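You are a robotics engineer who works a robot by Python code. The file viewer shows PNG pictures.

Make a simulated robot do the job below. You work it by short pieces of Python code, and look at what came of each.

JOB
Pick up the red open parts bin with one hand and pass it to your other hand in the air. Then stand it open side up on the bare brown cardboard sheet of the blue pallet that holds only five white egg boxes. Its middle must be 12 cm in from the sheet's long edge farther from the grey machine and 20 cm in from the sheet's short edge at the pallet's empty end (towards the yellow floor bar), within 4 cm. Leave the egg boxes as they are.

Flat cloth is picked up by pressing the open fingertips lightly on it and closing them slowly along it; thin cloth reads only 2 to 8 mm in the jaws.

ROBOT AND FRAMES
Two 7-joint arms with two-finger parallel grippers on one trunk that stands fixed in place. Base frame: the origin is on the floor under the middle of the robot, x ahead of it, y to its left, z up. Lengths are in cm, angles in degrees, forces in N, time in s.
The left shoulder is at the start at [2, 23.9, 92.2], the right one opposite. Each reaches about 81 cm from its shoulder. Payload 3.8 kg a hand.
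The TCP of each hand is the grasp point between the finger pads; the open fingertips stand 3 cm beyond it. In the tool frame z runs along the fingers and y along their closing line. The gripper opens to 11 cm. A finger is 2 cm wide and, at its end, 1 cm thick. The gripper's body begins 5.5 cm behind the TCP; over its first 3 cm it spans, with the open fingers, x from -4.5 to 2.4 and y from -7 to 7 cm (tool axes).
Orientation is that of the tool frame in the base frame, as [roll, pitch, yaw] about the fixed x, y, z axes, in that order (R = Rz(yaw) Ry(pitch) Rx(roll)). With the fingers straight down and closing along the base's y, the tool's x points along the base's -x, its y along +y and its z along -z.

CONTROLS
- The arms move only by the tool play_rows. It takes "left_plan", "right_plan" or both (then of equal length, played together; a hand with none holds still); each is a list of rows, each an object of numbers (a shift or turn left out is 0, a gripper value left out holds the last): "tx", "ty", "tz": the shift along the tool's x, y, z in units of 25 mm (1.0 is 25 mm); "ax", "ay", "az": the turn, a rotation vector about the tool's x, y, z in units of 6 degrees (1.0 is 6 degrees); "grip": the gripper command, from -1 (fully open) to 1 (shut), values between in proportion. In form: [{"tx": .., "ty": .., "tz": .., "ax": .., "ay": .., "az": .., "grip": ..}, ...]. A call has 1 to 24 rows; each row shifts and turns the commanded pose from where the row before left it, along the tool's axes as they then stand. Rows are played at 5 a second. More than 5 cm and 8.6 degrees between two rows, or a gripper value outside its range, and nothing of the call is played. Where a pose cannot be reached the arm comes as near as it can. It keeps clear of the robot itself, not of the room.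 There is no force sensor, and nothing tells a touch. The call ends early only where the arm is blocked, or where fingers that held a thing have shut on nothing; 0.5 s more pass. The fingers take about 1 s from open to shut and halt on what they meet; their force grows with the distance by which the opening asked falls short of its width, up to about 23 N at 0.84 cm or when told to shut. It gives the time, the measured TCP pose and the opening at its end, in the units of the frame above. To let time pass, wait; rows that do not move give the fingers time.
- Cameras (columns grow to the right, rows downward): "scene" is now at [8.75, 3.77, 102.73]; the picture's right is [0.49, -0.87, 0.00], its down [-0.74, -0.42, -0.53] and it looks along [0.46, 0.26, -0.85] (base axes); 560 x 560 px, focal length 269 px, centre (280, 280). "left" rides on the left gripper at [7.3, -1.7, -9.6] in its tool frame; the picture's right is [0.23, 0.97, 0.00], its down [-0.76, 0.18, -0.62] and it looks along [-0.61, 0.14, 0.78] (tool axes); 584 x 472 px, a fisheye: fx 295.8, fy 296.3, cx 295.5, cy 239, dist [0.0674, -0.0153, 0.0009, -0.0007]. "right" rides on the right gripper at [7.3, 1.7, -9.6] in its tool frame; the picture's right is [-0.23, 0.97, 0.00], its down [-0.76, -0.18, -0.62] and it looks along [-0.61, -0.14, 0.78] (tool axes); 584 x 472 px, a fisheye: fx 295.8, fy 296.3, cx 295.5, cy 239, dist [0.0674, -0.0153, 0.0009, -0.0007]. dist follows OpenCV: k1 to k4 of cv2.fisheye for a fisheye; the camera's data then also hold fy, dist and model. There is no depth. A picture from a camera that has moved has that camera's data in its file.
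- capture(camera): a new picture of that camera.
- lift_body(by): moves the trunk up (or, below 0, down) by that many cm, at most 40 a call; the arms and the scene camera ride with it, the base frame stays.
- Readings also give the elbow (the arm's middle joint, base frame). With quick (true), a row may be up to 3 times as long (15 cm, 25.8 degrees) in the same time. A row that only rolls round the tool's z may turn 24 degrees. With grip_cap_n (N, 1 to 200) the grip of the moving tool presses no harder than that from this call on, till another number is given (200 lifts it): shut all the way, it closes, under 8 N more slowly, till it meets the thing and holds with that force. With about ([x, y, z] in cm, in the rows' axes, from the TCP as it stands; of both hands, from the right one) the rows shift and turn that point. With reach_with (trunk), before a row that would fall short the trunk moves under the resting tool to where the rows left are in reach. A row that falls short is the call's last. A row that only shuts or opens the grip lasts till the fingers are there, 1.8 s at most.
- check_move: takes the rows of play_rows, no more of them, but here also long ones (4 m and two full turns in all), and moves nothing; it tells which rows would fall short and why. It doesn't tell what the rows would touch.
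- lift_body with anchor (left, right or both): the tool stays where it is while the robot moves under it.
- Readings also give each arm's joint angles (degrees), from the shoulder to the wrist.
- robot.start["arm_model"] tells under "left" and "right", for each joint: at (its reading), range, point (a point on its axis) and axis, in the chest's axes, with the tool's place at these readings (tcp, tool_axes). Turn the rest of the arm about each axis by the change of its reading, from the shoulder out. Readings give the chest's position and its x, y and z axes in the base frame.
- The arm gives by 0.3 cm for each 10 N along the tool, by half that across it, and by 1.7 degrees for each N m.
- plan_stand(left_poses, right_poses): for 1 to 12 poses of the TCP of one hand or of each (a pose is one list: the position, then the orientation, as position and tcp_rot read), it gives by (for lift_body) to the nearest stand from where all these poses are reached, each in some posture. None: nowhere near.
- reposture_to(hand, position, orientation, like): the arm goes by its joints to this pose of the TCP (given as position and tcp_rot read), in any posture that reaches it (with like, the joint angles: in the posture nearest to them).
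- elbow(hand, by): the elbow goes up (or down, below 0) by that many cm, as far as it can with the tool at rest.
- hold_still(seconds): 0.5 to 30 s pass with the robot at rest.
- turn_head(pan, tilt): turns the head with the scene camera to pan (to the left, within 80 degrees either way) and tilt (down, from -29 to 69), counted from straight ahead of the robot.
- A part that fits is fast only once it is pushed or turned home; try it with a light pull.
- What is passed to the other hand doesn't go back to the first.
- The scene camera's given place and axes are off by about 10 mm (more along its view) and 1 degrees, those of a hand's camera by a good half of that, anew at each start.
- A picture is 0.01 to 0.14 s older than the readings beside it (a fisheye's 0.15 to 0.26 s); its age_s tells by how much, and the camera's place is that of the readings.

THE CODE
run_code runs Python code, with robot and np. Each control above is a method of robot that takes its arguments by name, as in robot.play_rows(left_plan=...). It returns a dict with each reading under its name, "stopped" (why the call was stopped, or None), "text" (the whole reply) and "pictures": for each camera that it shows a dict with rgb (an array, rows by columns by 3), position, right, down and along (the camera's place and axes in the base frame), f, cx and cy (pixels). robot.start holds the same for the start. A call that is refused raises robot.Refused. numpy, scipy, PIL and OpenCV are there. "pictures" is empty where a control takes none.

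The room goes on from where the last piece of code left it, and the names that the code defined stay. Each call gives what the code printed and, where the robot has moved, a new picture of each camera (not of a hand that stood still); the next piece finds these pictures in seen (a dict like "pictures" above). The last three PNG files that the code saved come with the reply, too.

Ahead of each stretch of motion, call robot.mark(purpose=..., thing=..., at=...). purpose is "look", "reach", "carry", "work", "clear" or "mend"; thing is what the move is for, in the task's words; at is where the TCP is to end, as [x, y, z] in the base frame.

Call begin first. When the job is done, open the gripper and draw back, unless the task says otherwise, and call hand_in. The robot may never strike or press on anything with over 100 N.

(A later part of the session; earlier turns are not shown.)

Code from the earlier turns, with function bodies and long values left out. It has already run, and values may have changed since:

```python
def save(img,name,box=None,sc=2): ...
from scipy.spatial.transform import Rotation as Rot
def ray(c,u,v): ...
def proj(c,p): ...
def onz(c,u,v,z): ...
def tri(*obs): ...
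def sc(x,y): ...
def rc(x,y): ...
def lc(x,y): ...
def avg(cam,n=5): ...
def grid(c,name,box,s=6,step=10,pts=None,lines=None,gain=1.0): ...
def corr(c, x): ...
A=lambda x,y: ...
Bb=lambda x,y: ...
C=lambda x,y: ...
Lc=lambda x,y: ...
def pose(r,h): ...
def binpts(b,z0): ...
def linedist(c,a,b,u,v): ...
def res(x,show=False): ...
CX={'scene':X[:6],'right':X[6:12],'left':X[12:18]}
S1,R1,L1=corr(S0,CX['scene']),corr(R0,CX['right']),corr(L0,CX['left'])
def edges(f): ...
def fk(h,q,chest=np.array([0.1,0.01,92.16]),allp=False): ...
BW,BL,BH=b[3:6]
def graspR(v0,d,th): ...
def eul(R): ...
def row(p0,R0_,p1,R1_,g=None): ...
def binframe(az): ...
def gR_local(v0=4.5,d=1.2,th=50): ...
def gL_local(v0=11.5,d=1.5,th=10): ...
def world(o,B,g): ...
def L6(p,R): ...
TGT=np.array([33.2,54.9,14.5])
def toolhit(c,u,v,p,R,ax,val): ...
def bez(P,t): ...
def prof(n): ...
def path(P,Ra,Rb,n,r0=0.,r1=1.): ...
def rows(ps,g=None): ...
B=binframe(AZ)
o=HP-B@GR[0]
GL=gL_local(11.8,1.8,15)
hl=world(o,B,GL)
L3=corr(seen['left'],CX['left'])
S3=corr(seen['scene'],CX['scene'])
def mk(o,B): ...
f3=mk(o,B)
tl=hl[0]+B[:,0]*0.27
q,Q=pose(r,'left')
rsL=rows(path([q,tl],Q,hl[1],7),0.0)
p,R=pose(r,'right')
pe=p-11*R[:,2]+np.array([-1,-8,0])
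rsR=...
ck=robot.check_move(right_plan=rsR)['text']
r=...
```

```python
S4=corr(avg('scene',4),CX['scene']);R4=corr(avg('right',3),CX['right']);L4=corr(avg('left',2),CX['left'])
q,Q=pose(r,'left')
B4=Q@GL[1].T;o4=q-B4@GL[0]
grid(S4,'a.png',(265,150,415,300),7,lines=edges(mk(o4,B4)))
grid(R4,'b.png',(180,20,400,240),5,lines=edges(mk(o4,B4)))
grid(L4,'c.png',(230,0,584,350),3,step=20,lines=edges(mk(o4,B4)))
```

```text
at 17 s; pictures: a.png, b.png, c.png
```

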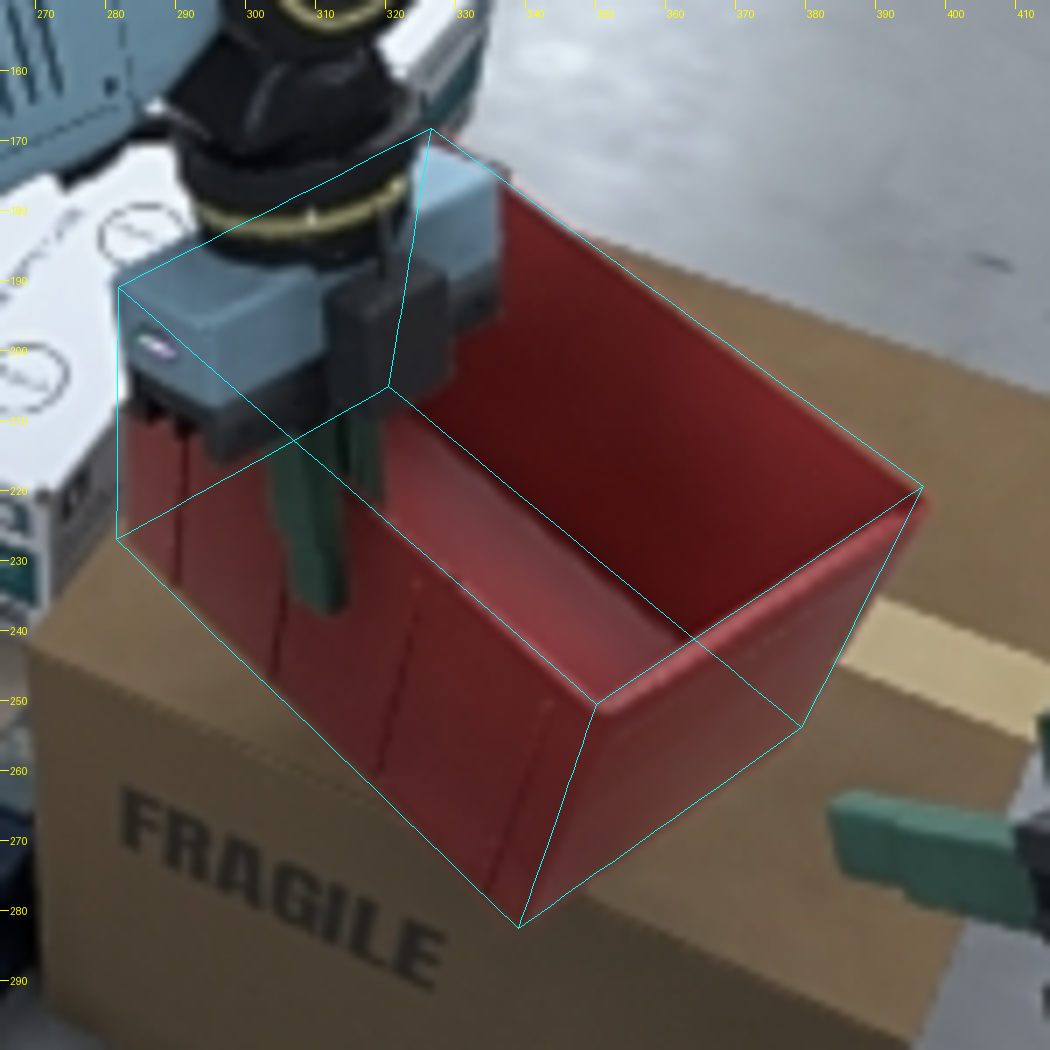

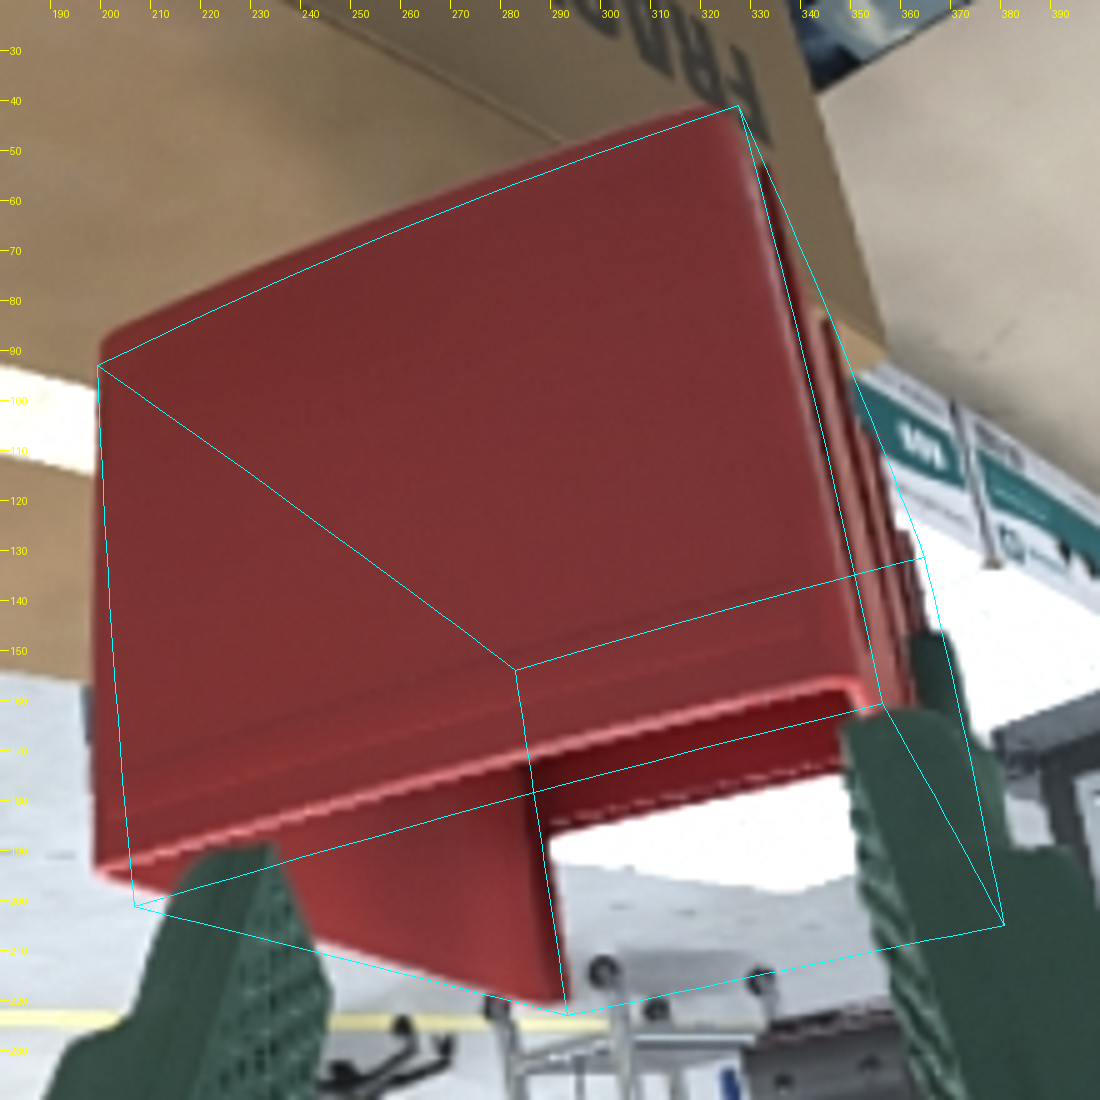

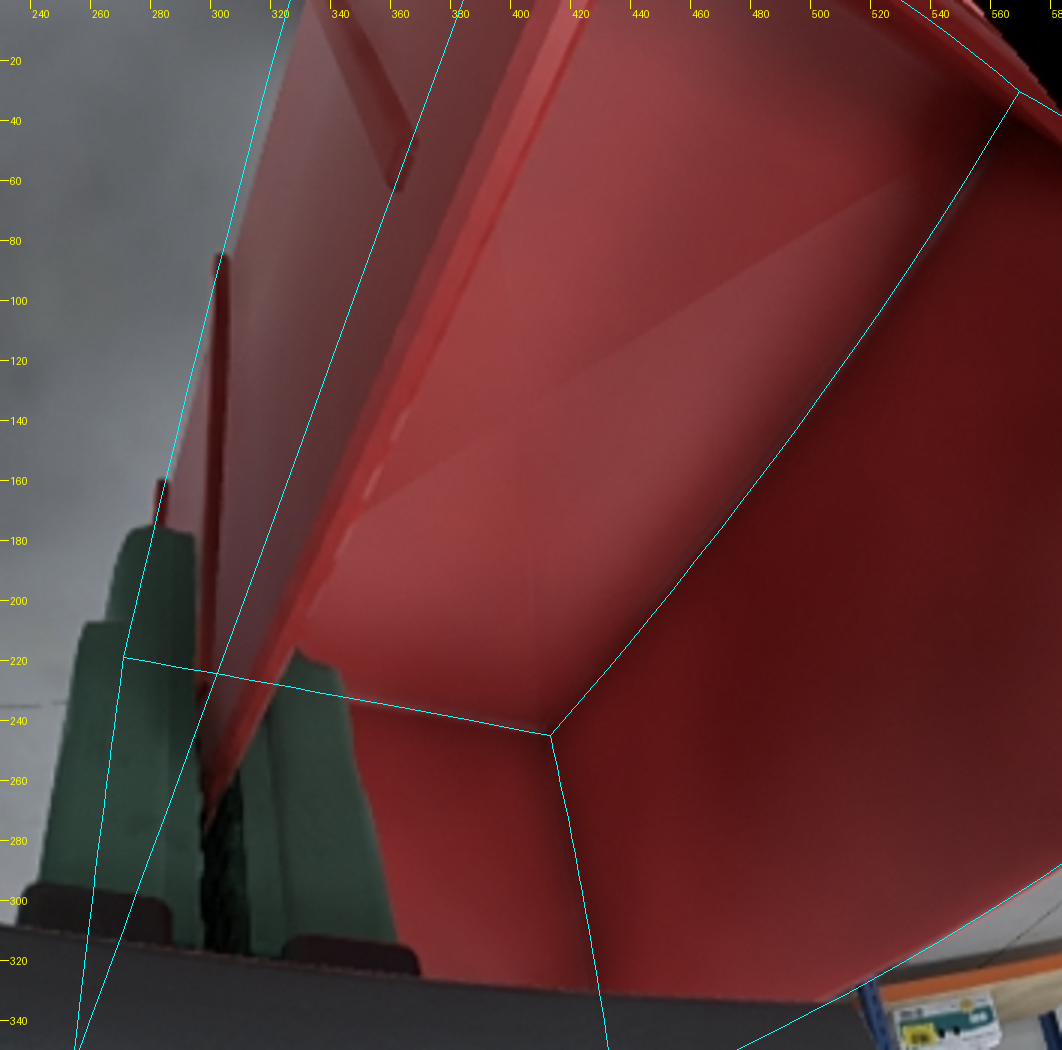

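```python
Bt=binframe(180);ot=TGT-Bt@[BW/2,BL/2,0];pt,Rt=world(ot,Bt,GL);pa=pt+[0,0,3]
ps=path([q,[39,41,57],[pt[0],pt[1],51],pa],Q,Rt,21,r1=.9)
mind=1e9
for p_,R_ in ps:
    Bb_=R_@GL[1].T;ff=mk(p_-Bb_@GL[0],Bb_)
    for i in np.linspace(0,1,5):
        for j in np.linspace(0,1,7):
            c=ff(i,j,0);mind=min(mind,np.linalg.norm(np.maximum(0,np.maximum([56.8,-6,0]-c,c-[95,35.7,34.7]))))
print('carton clearance',mind,pt)
rsL=rows(ps)
ck=robot.check_move(left_plan=rsL+[row(pa,Rt,pt-[0,0,.8],Rt)])['text'];print(ck)
if 'every row' in ck and mind>4:
    robot.mark(purpose='carry',thing='red open parts bin',at=[float(x) for x in pt])
    r=robot.play_rows(left_plan=rsL);print(r['text'])
```

```text
carton clearance 7.730390217206042 [32.85 47.8  25.04]
max step 2.715472769477059 6.53082396984752
every row is in reach
time_s: 22.0
left_position: [32.99, 47.85, 27.74]
left_tcp_rot: [-179.6, 15.1, -180.0]
left_gripper_width: 0.3
left_joint angles: [3.3, 43.4, -30.3, 60.0, 53.5, -36.6, -2.7]
left_elbow: [6.33, 44.87, 65.85]
right_position: [43.85, -2.14, 64.66]
right_tcp_rot: [-179.2, 45.4, -124.5]
right_gripper_width: 5.47
right_joint angles: [79.1, 37.8, -100.6, 116.3, -135.1, 40.2, -138.2]
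right_elbow: [28.86, -41.26, 84.49]
left joints allow a turn about the tool's z of: [360.0, -290.0]
trunk travel left (down, up): [0.0, 57.0]
chest position: [0.12, -0.01, 90.33]
chest axes: [[1.0, 0.0, -0.0001], [0.0, 1.0, -0.0003], [0.0001, 0.0003, 1.0]]
head pan, tilt: [29.5, 58.3]
at 22 s; pictures: scene, left
```

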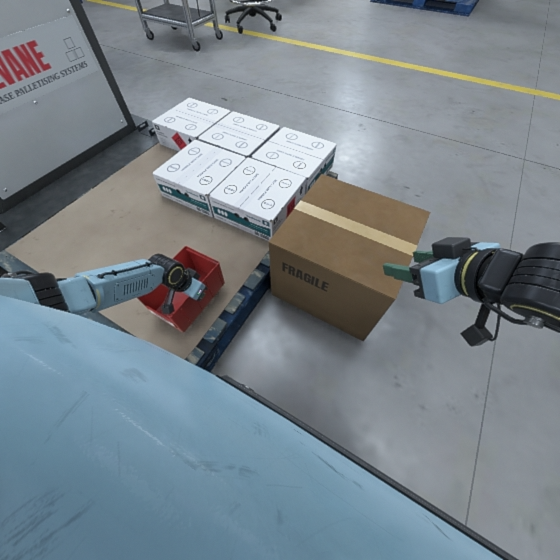

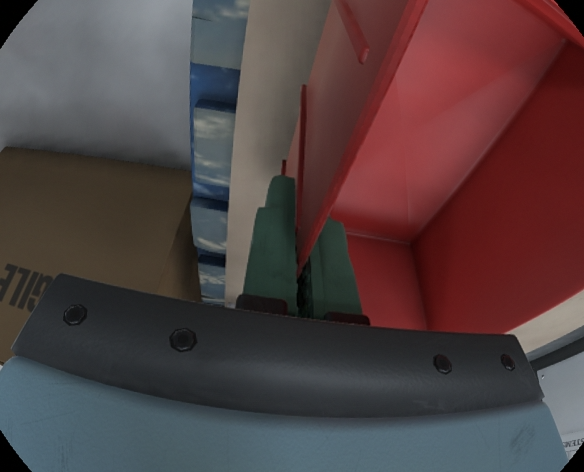

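```python
S5=corr(avg('scene',4),CX['scene']);R5=corr(avg('right',3),CX['right']);L5=corr(avg('left',3),CX['left'])
q,Q=pose(r,'left')
B5=Q@GL[1].T;o5=q-B5@GL[0]
sheet=[([13.2,43,14.5],[70,42.65,14.5]),([13.2,43,14.5],[13.2,137,14.5])]
grid(S5,'a.png',(120,230,280,380),6.5,lines=edges(mk(o5,B5))+sheet)
grid(R5,'b.png',(330,0,584,170),5,lines=edges(mk(o5,B5))+sheet)
grid(L5,'c.png',(160,0,584,350),3,step=20,lines=edges(mk(o5,B5))+sheet[:1],pts=[onz(L1,x/2,y/2,14.3) for x,y in [(572,257),(562,331),(598,137),(583,221)]])
```

```text
at 22 s; pictures: a.png, b.png, c.png
```

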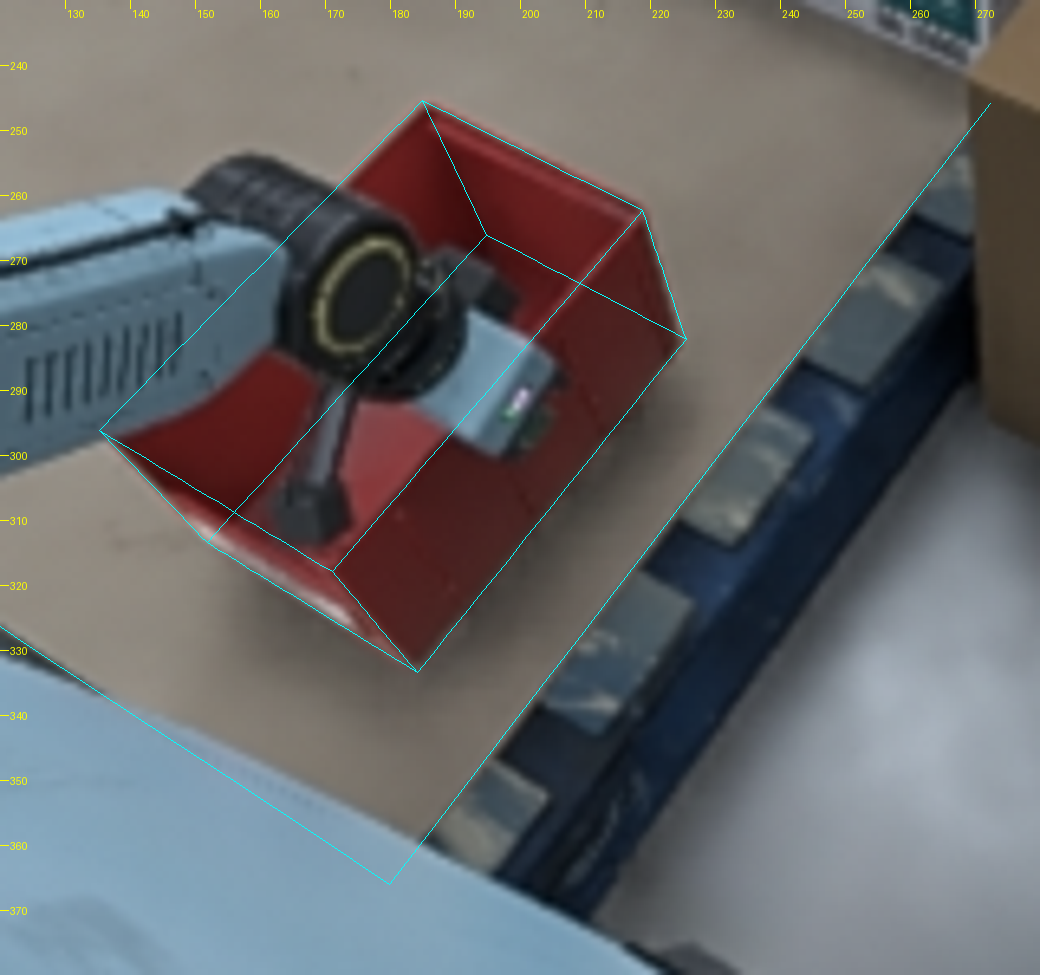

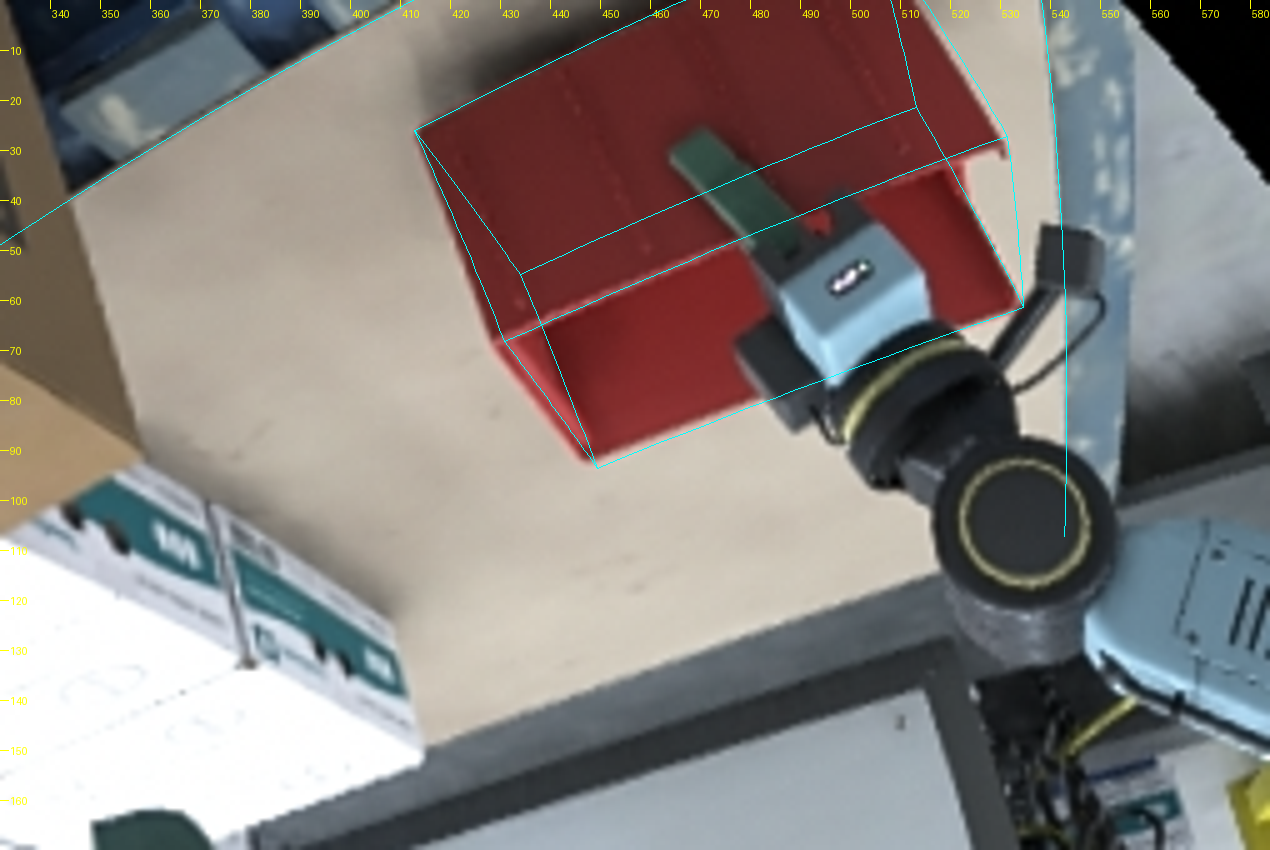

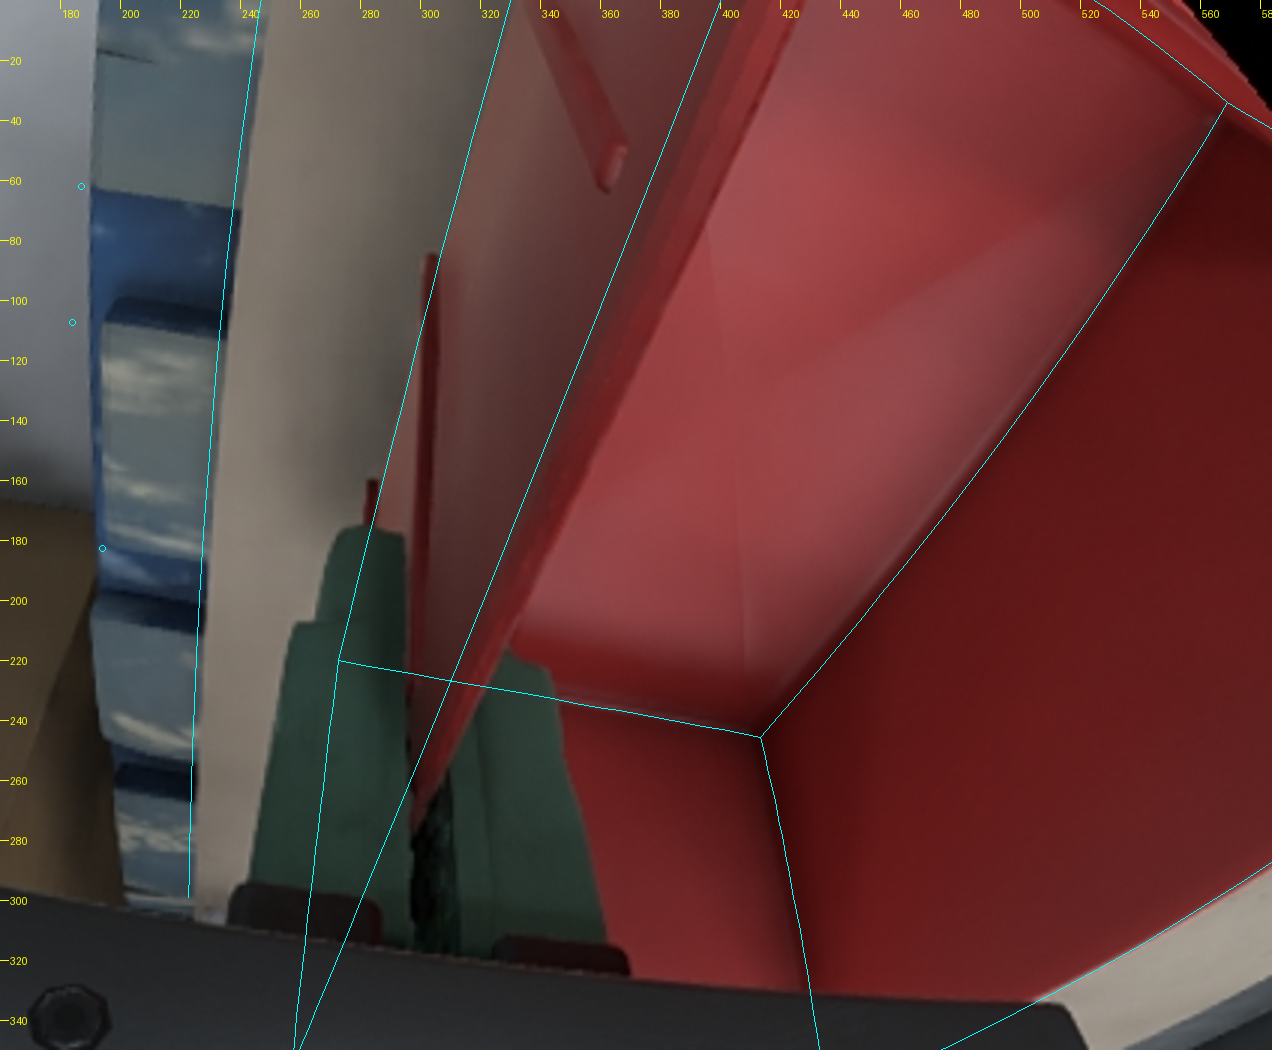

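```python
print(tri((L5,160+103/3,321/3),(S5,120+735/6.5,230+547/6.5),(L1,572/2,257/2)))
print(tri((L5,160+91/3,187/3),(S5,120+697/6.5,230+602/6.5),(L1,583/2,221/2)))
print(tri((L5,160+90/3,614/3),(S5,120+868/6.5,230+389/6.5),(R5,330+222/5,17/5)))
print('bin middle',mk(o5,B5)(.5,.5,0))
pf=np.array([pt[0],pt[1],24.9])
r=robot.play_rows(left_plan=rows(path([q,pf],Q,Q,5)));print(r['text'])
```

```text
(array([36.91, 39.18, 13.28]), [0.22, 0.13, 0.29])
(array([33.01, 39.13, 13.52]), [0.04, 0.06, 0.1])
(array([48.87, 38.51, 13.65]), [0.09, 0.23, 0.19])
bin middle [33.37 54.88 17.15]
max step 0.6936019206842726 6.212020862233431e-18
time_s: 23.3
left_position: [33.02, 47.77, 25.13]
left_tcp_rot: [179.7, 15.9, -180.0]
left_gripper_width: 0.3
left_joint angles: [6.3, 38.8, -31.3, 50.4, 55.6, -32.2, -9.1]
left_elbow: [7.48, 42.93, 64.67]
right_position: [43.84, -2.15, 64.66]
right_tcp_rot: [-179.2, 45.4, -124.5]
right_gripper_width: 5.47
right_joint angles: [79.1, 37.8, -100.6, 116.3, -135.1, 40.2, -138.2]
right_elbow: [28.86, -41.26, 84.49]
left joints allow a turn about the tool's z of: [180.0, -280.0]
trunk travel left (down, up): [0.0, 57.0]
chest position: [0.11, -0.03, 90.33]
chest axes: [[1.0, 0.0, -0.0001], [0.0, 1.0, 0.0], [0.0001, 0.0, 1.0]]
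head pan, tilt: [29.5, 58.3]
at 23 s; pictures: scene, left
```

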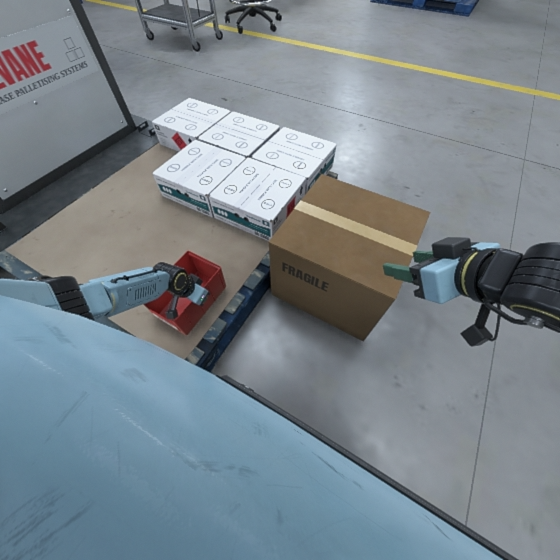

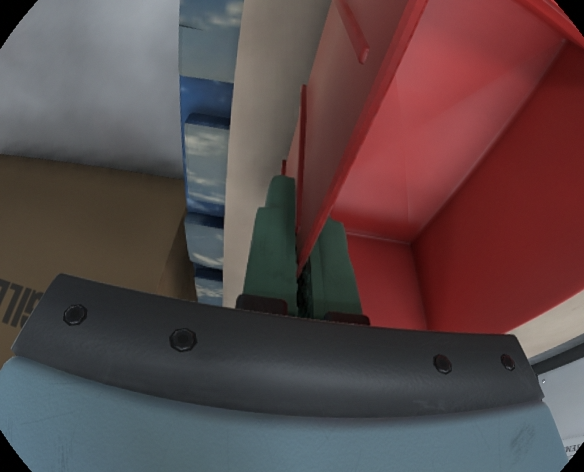

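```python
S6=corr(avg('scene',4),CX['scene']);R6=corr(avg('right',3),CX['right']);L6_=corr(avg('left',3),CX['left'])
q,Q=pose(r,'left')
def edge_at(c,v,u0,u1):
    a=c['rgb'][v-2:v+3,u0:u1].astype(float).mean(0);g=np.diff(a[:,0]-a[:,2]);g=np.convolve(g,[1,2,1],'same');return u0+np.argmax(g)+1.0,v+.5
for z in (13.5,14,14.5,15):
    print(z,[onz(L6_,*edge_at(L6_,v,205,255),z)[:2] for v in (100,220)],[onz(L5,*edge_at(L5,v,205,255),z)[:2] for v in (85,200)],[onz(R5,330+x/5,y/5,z)[:2] for x,y in [(320,52),(100,178)]],[onz(S5,120+x/6.5,230+y/6.5,z)[:2] for x,y in [(650,540),(782,380)]])
B6=Q@GL[1].T;o6=q-B6@GL[0];print([mk(o6,B6)(i,j,0) for i in (0,1) for j in (0,1)])
grid(R6,'b.png',(330,0,584,170),5)
grid(S6,'a.png',(120,230,280,380),6.5)
```

```text
13.5 [array([34.5 , 43.09]), array([47.76, 43.05])] [array([34.39, 42.94]), array([47.26, 42.9 ])] [array([46.67, 43.93]), array([58.95, 43.59])] [array([34.77, 43.52]), array([46.87, 43.01])]
14 [array([34.21, 43.18]), array([47.12, 43.13])] [array([34.15, 43.02]), array([46.72, 42.98])] [array([46.57, 43.41]), array([58.73, 43.08])] [array([34.62, 43.3 ]), array([46.66, 42.79])]
14.5 [array([33.93, 43.26]), array([46.48, 43.22])] [array([33.91, 43.1 ]), array([46.17, 43.06])] [array([46.46, 42.89]), array([58.51, 42.56])] [array([34.48, 43.07]), array([46.44, 42.57])]
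15 [array([33.65, 43.34]), array([45.84, 43.3 ])] [array([33.67, 43.18]), array([45.63, 43.14])] [array([46.36, 42.37]), array([58.29, 42.04])] [array([34.34, 42.85]), array([46.23, 42.35])]
[array([44.98, 47.69, 14.77]), array([22.08, 47.66, 14.41]), array([44.96, 62.19, 14.84]), array([22.06, 62.16, 14.48])]
at 23 s; pictures: b.png, a.png
```

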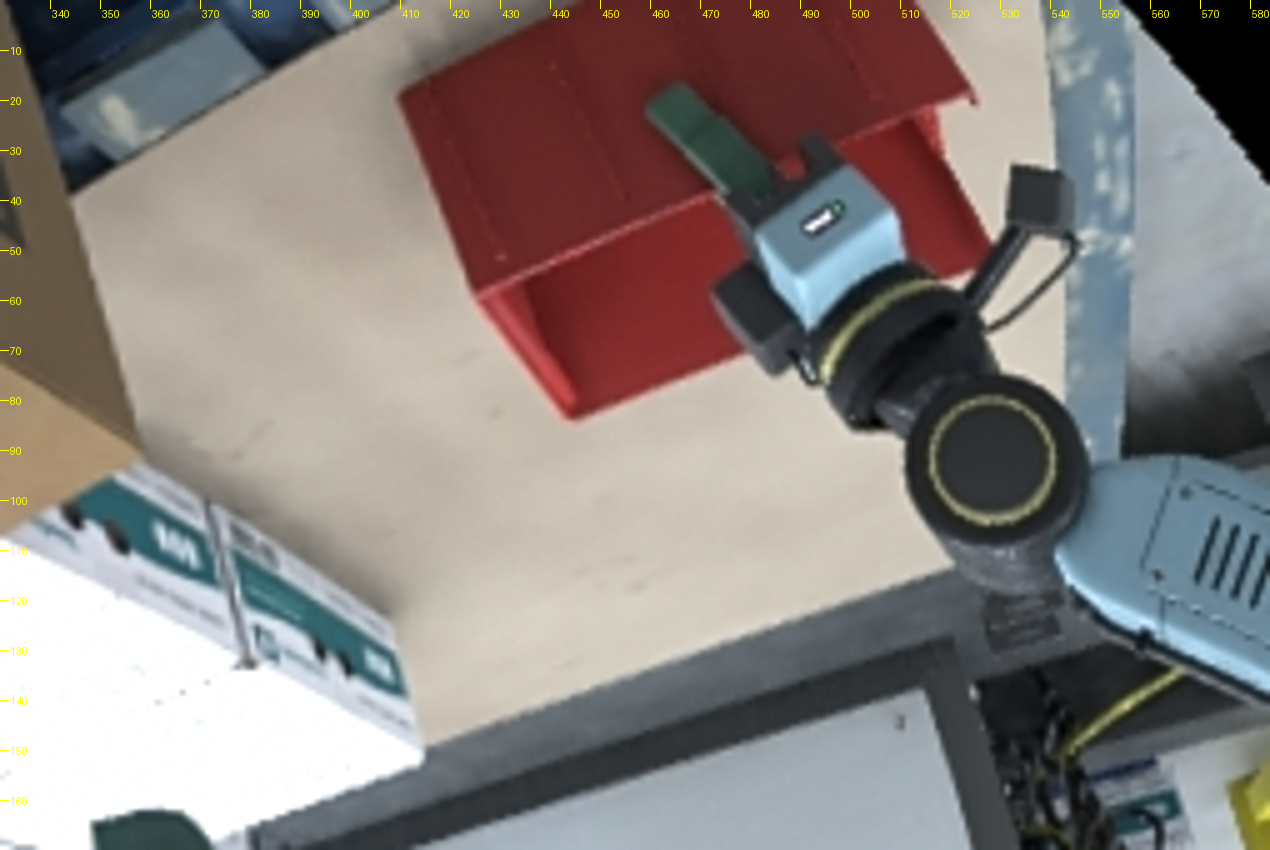

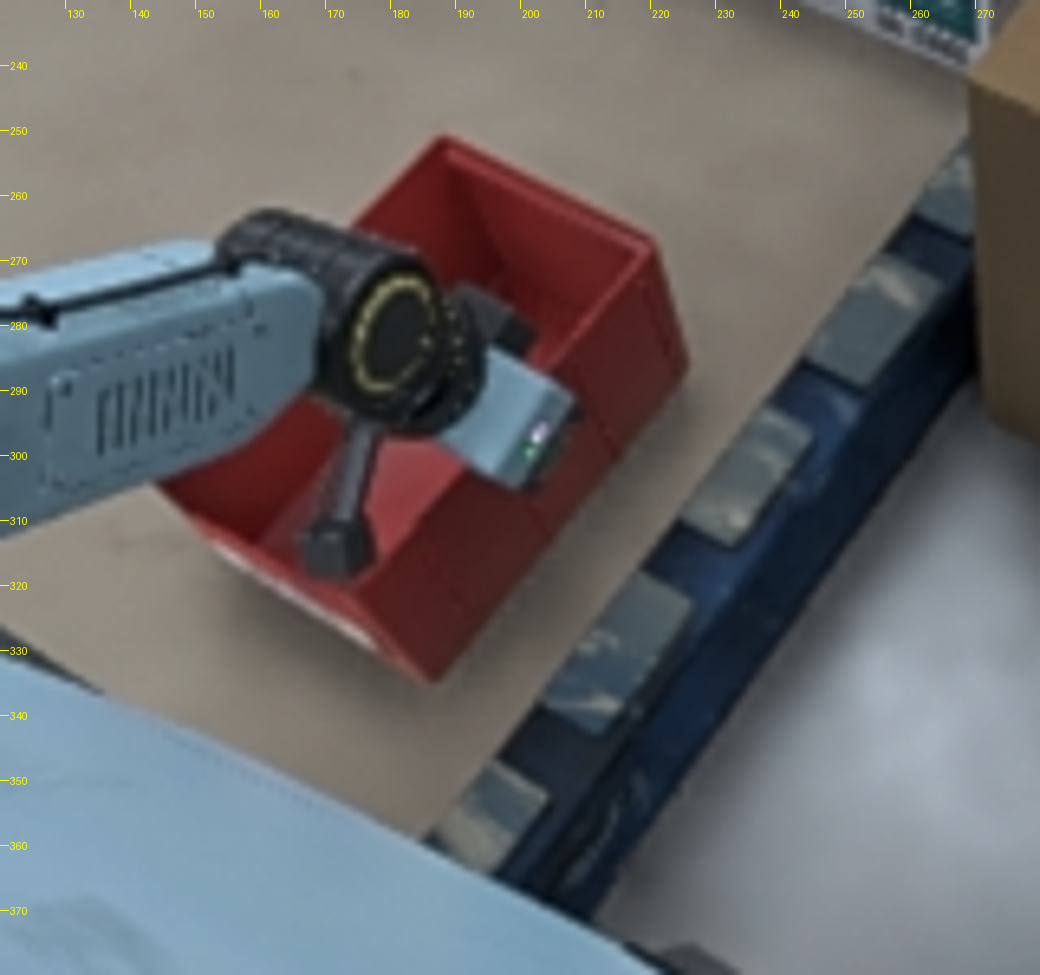

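```python
r=robot.play_rows(left_plan=[row(q,Q,q-[0,0,.5],Q)]);print(r['left_position'],r['left_tcp_rot'],r['stopped'])
q,Q=pose(r,'left')
pe=q+np.array([-7,-2,24.])
rsL=[{'grip':0.0}]+rows(path([q,q-12*Q[:,2],pe],Q,Q,9),-1.0)
for k in (1,2,3): rsL[k]['grip']=0.0
ck=robot.check_move(left_plan=rsL)['text'];print(ck)
if 'every row' in ck:
    robot.mark(purpose='clear',thing='red open parts bin',at=[float(x) for x in pe])
    r=robot.play_rows(left_plan=rsL);print(r['text'])
```

```text
[33.06, 47.94, 24.92] [178.8, 15.8, 179.7] None
max step 3.4852520818602444 2.4324184678439553e-16
every row is in reach
time_s: 26.8
left_position: [26.03, 46.07, 48.84]
left_tcp_rot: [-179.8, 15.5, -179.8]
left_gripper_width: 10.99
left_joint angles: [-39.6, 97.6, -16.4, 117.5, 40.2, -28.9, 61.4]
left_elbow: [6.73, 56.08, 91.43]
right_position: [43.84, -2.15, 64.66]
right_tcp_rot: [-179.2, 45.4, -124.5]
right_gripper_width: 5.47
right_joint angles: [79.1, 37.8, -100.6, 116.3, -135.2, 40.2, -138.2]
right_elbow: [28.86, -41.26, 84.49]
left joints allow a turn about the tool's z of: [340.0, -120.0]
trunk travel left (down, up): [0.0, 57.0]
chest position: [0.12, -0.03, 90.36]
chest axes: [[1.0, -0.0001, 0.0], [0.0001, 1.0, 0.0], [0.0, 0.0, 1.0]]
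head pan, tilt: [29.5, 58.3]
at 27 s; pictures: scene, left
```

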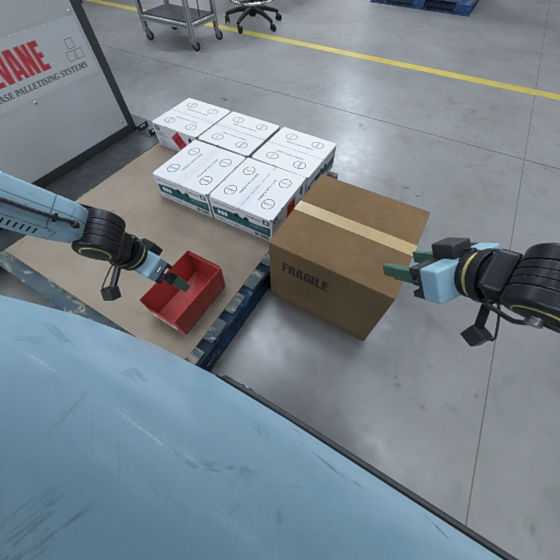

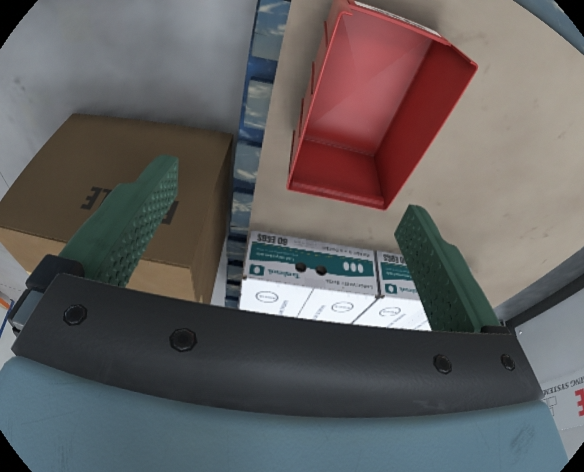

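```python
L7=corr(seen['left'],CX['left']);S7=corr(seen['scene'],CX['scene'])
zt=14.3+BH
cs=[onz(L7,u,v,zt) for u,v in [(287.5,189),(386,210),(478,66)]];mid=(cs[0]+cs[2])/2
print(cs,mid,'from long edge',mid[1]-43.1,'from short edge',mid[0]-13.2, 'short edge now',onz(L7,540,20,14.3))
ff=mk(np.r_[mid[:2],14.3]-Bt@[BW/2,BL/2,0],Bt)
grid(S7,'a.png',(120,230,280,380),6.5,lines=edges(ff)+sheet)
```

```text
[array([45.03, 47.75, 26.64]), array([45.12, 62.38, 26.64]), array([22.1 , 62.68, 26.64])] [33.56 55.21 26.64] from long edge 12.114104038864006 from short edge 20.362108071593166 short edge now [13.26 75.76 14.3 ]
at 27 s; pictures: a.png
```

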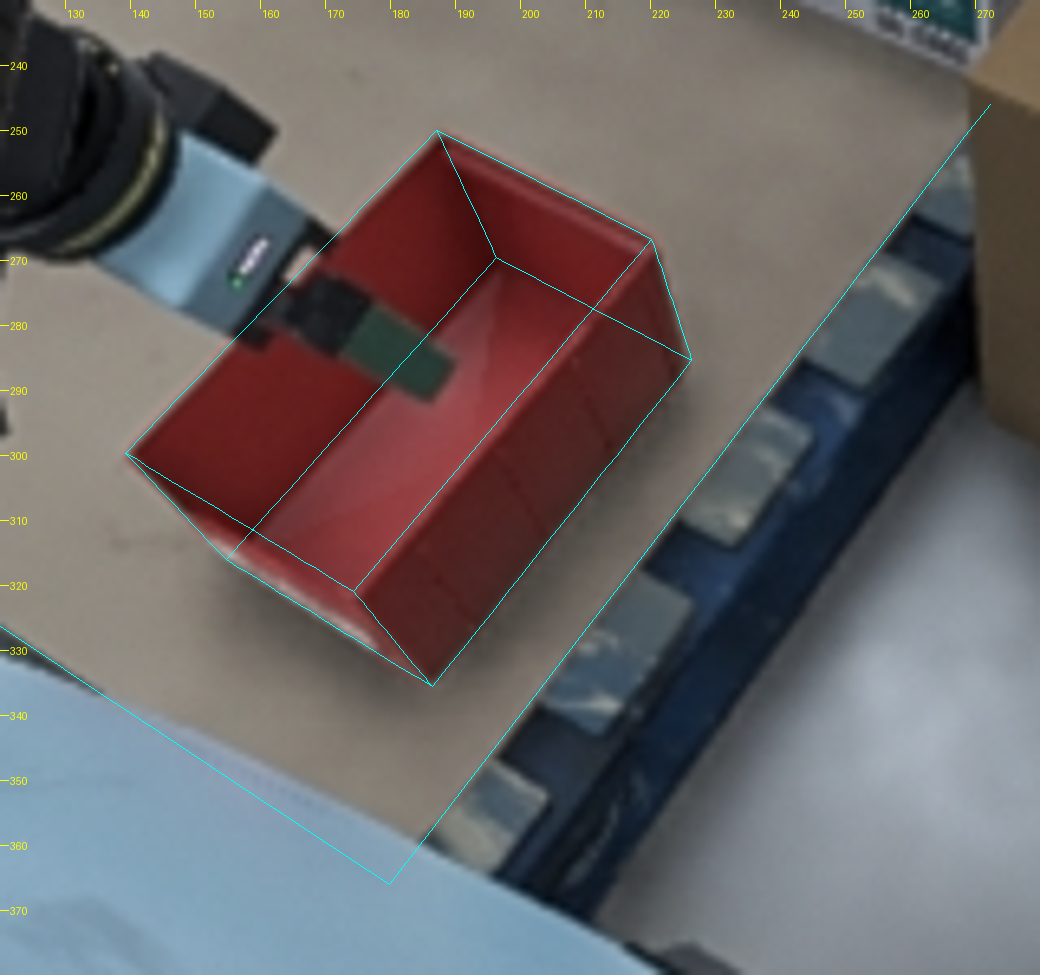

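Request:
hand_in()

```text
Handed in.
```

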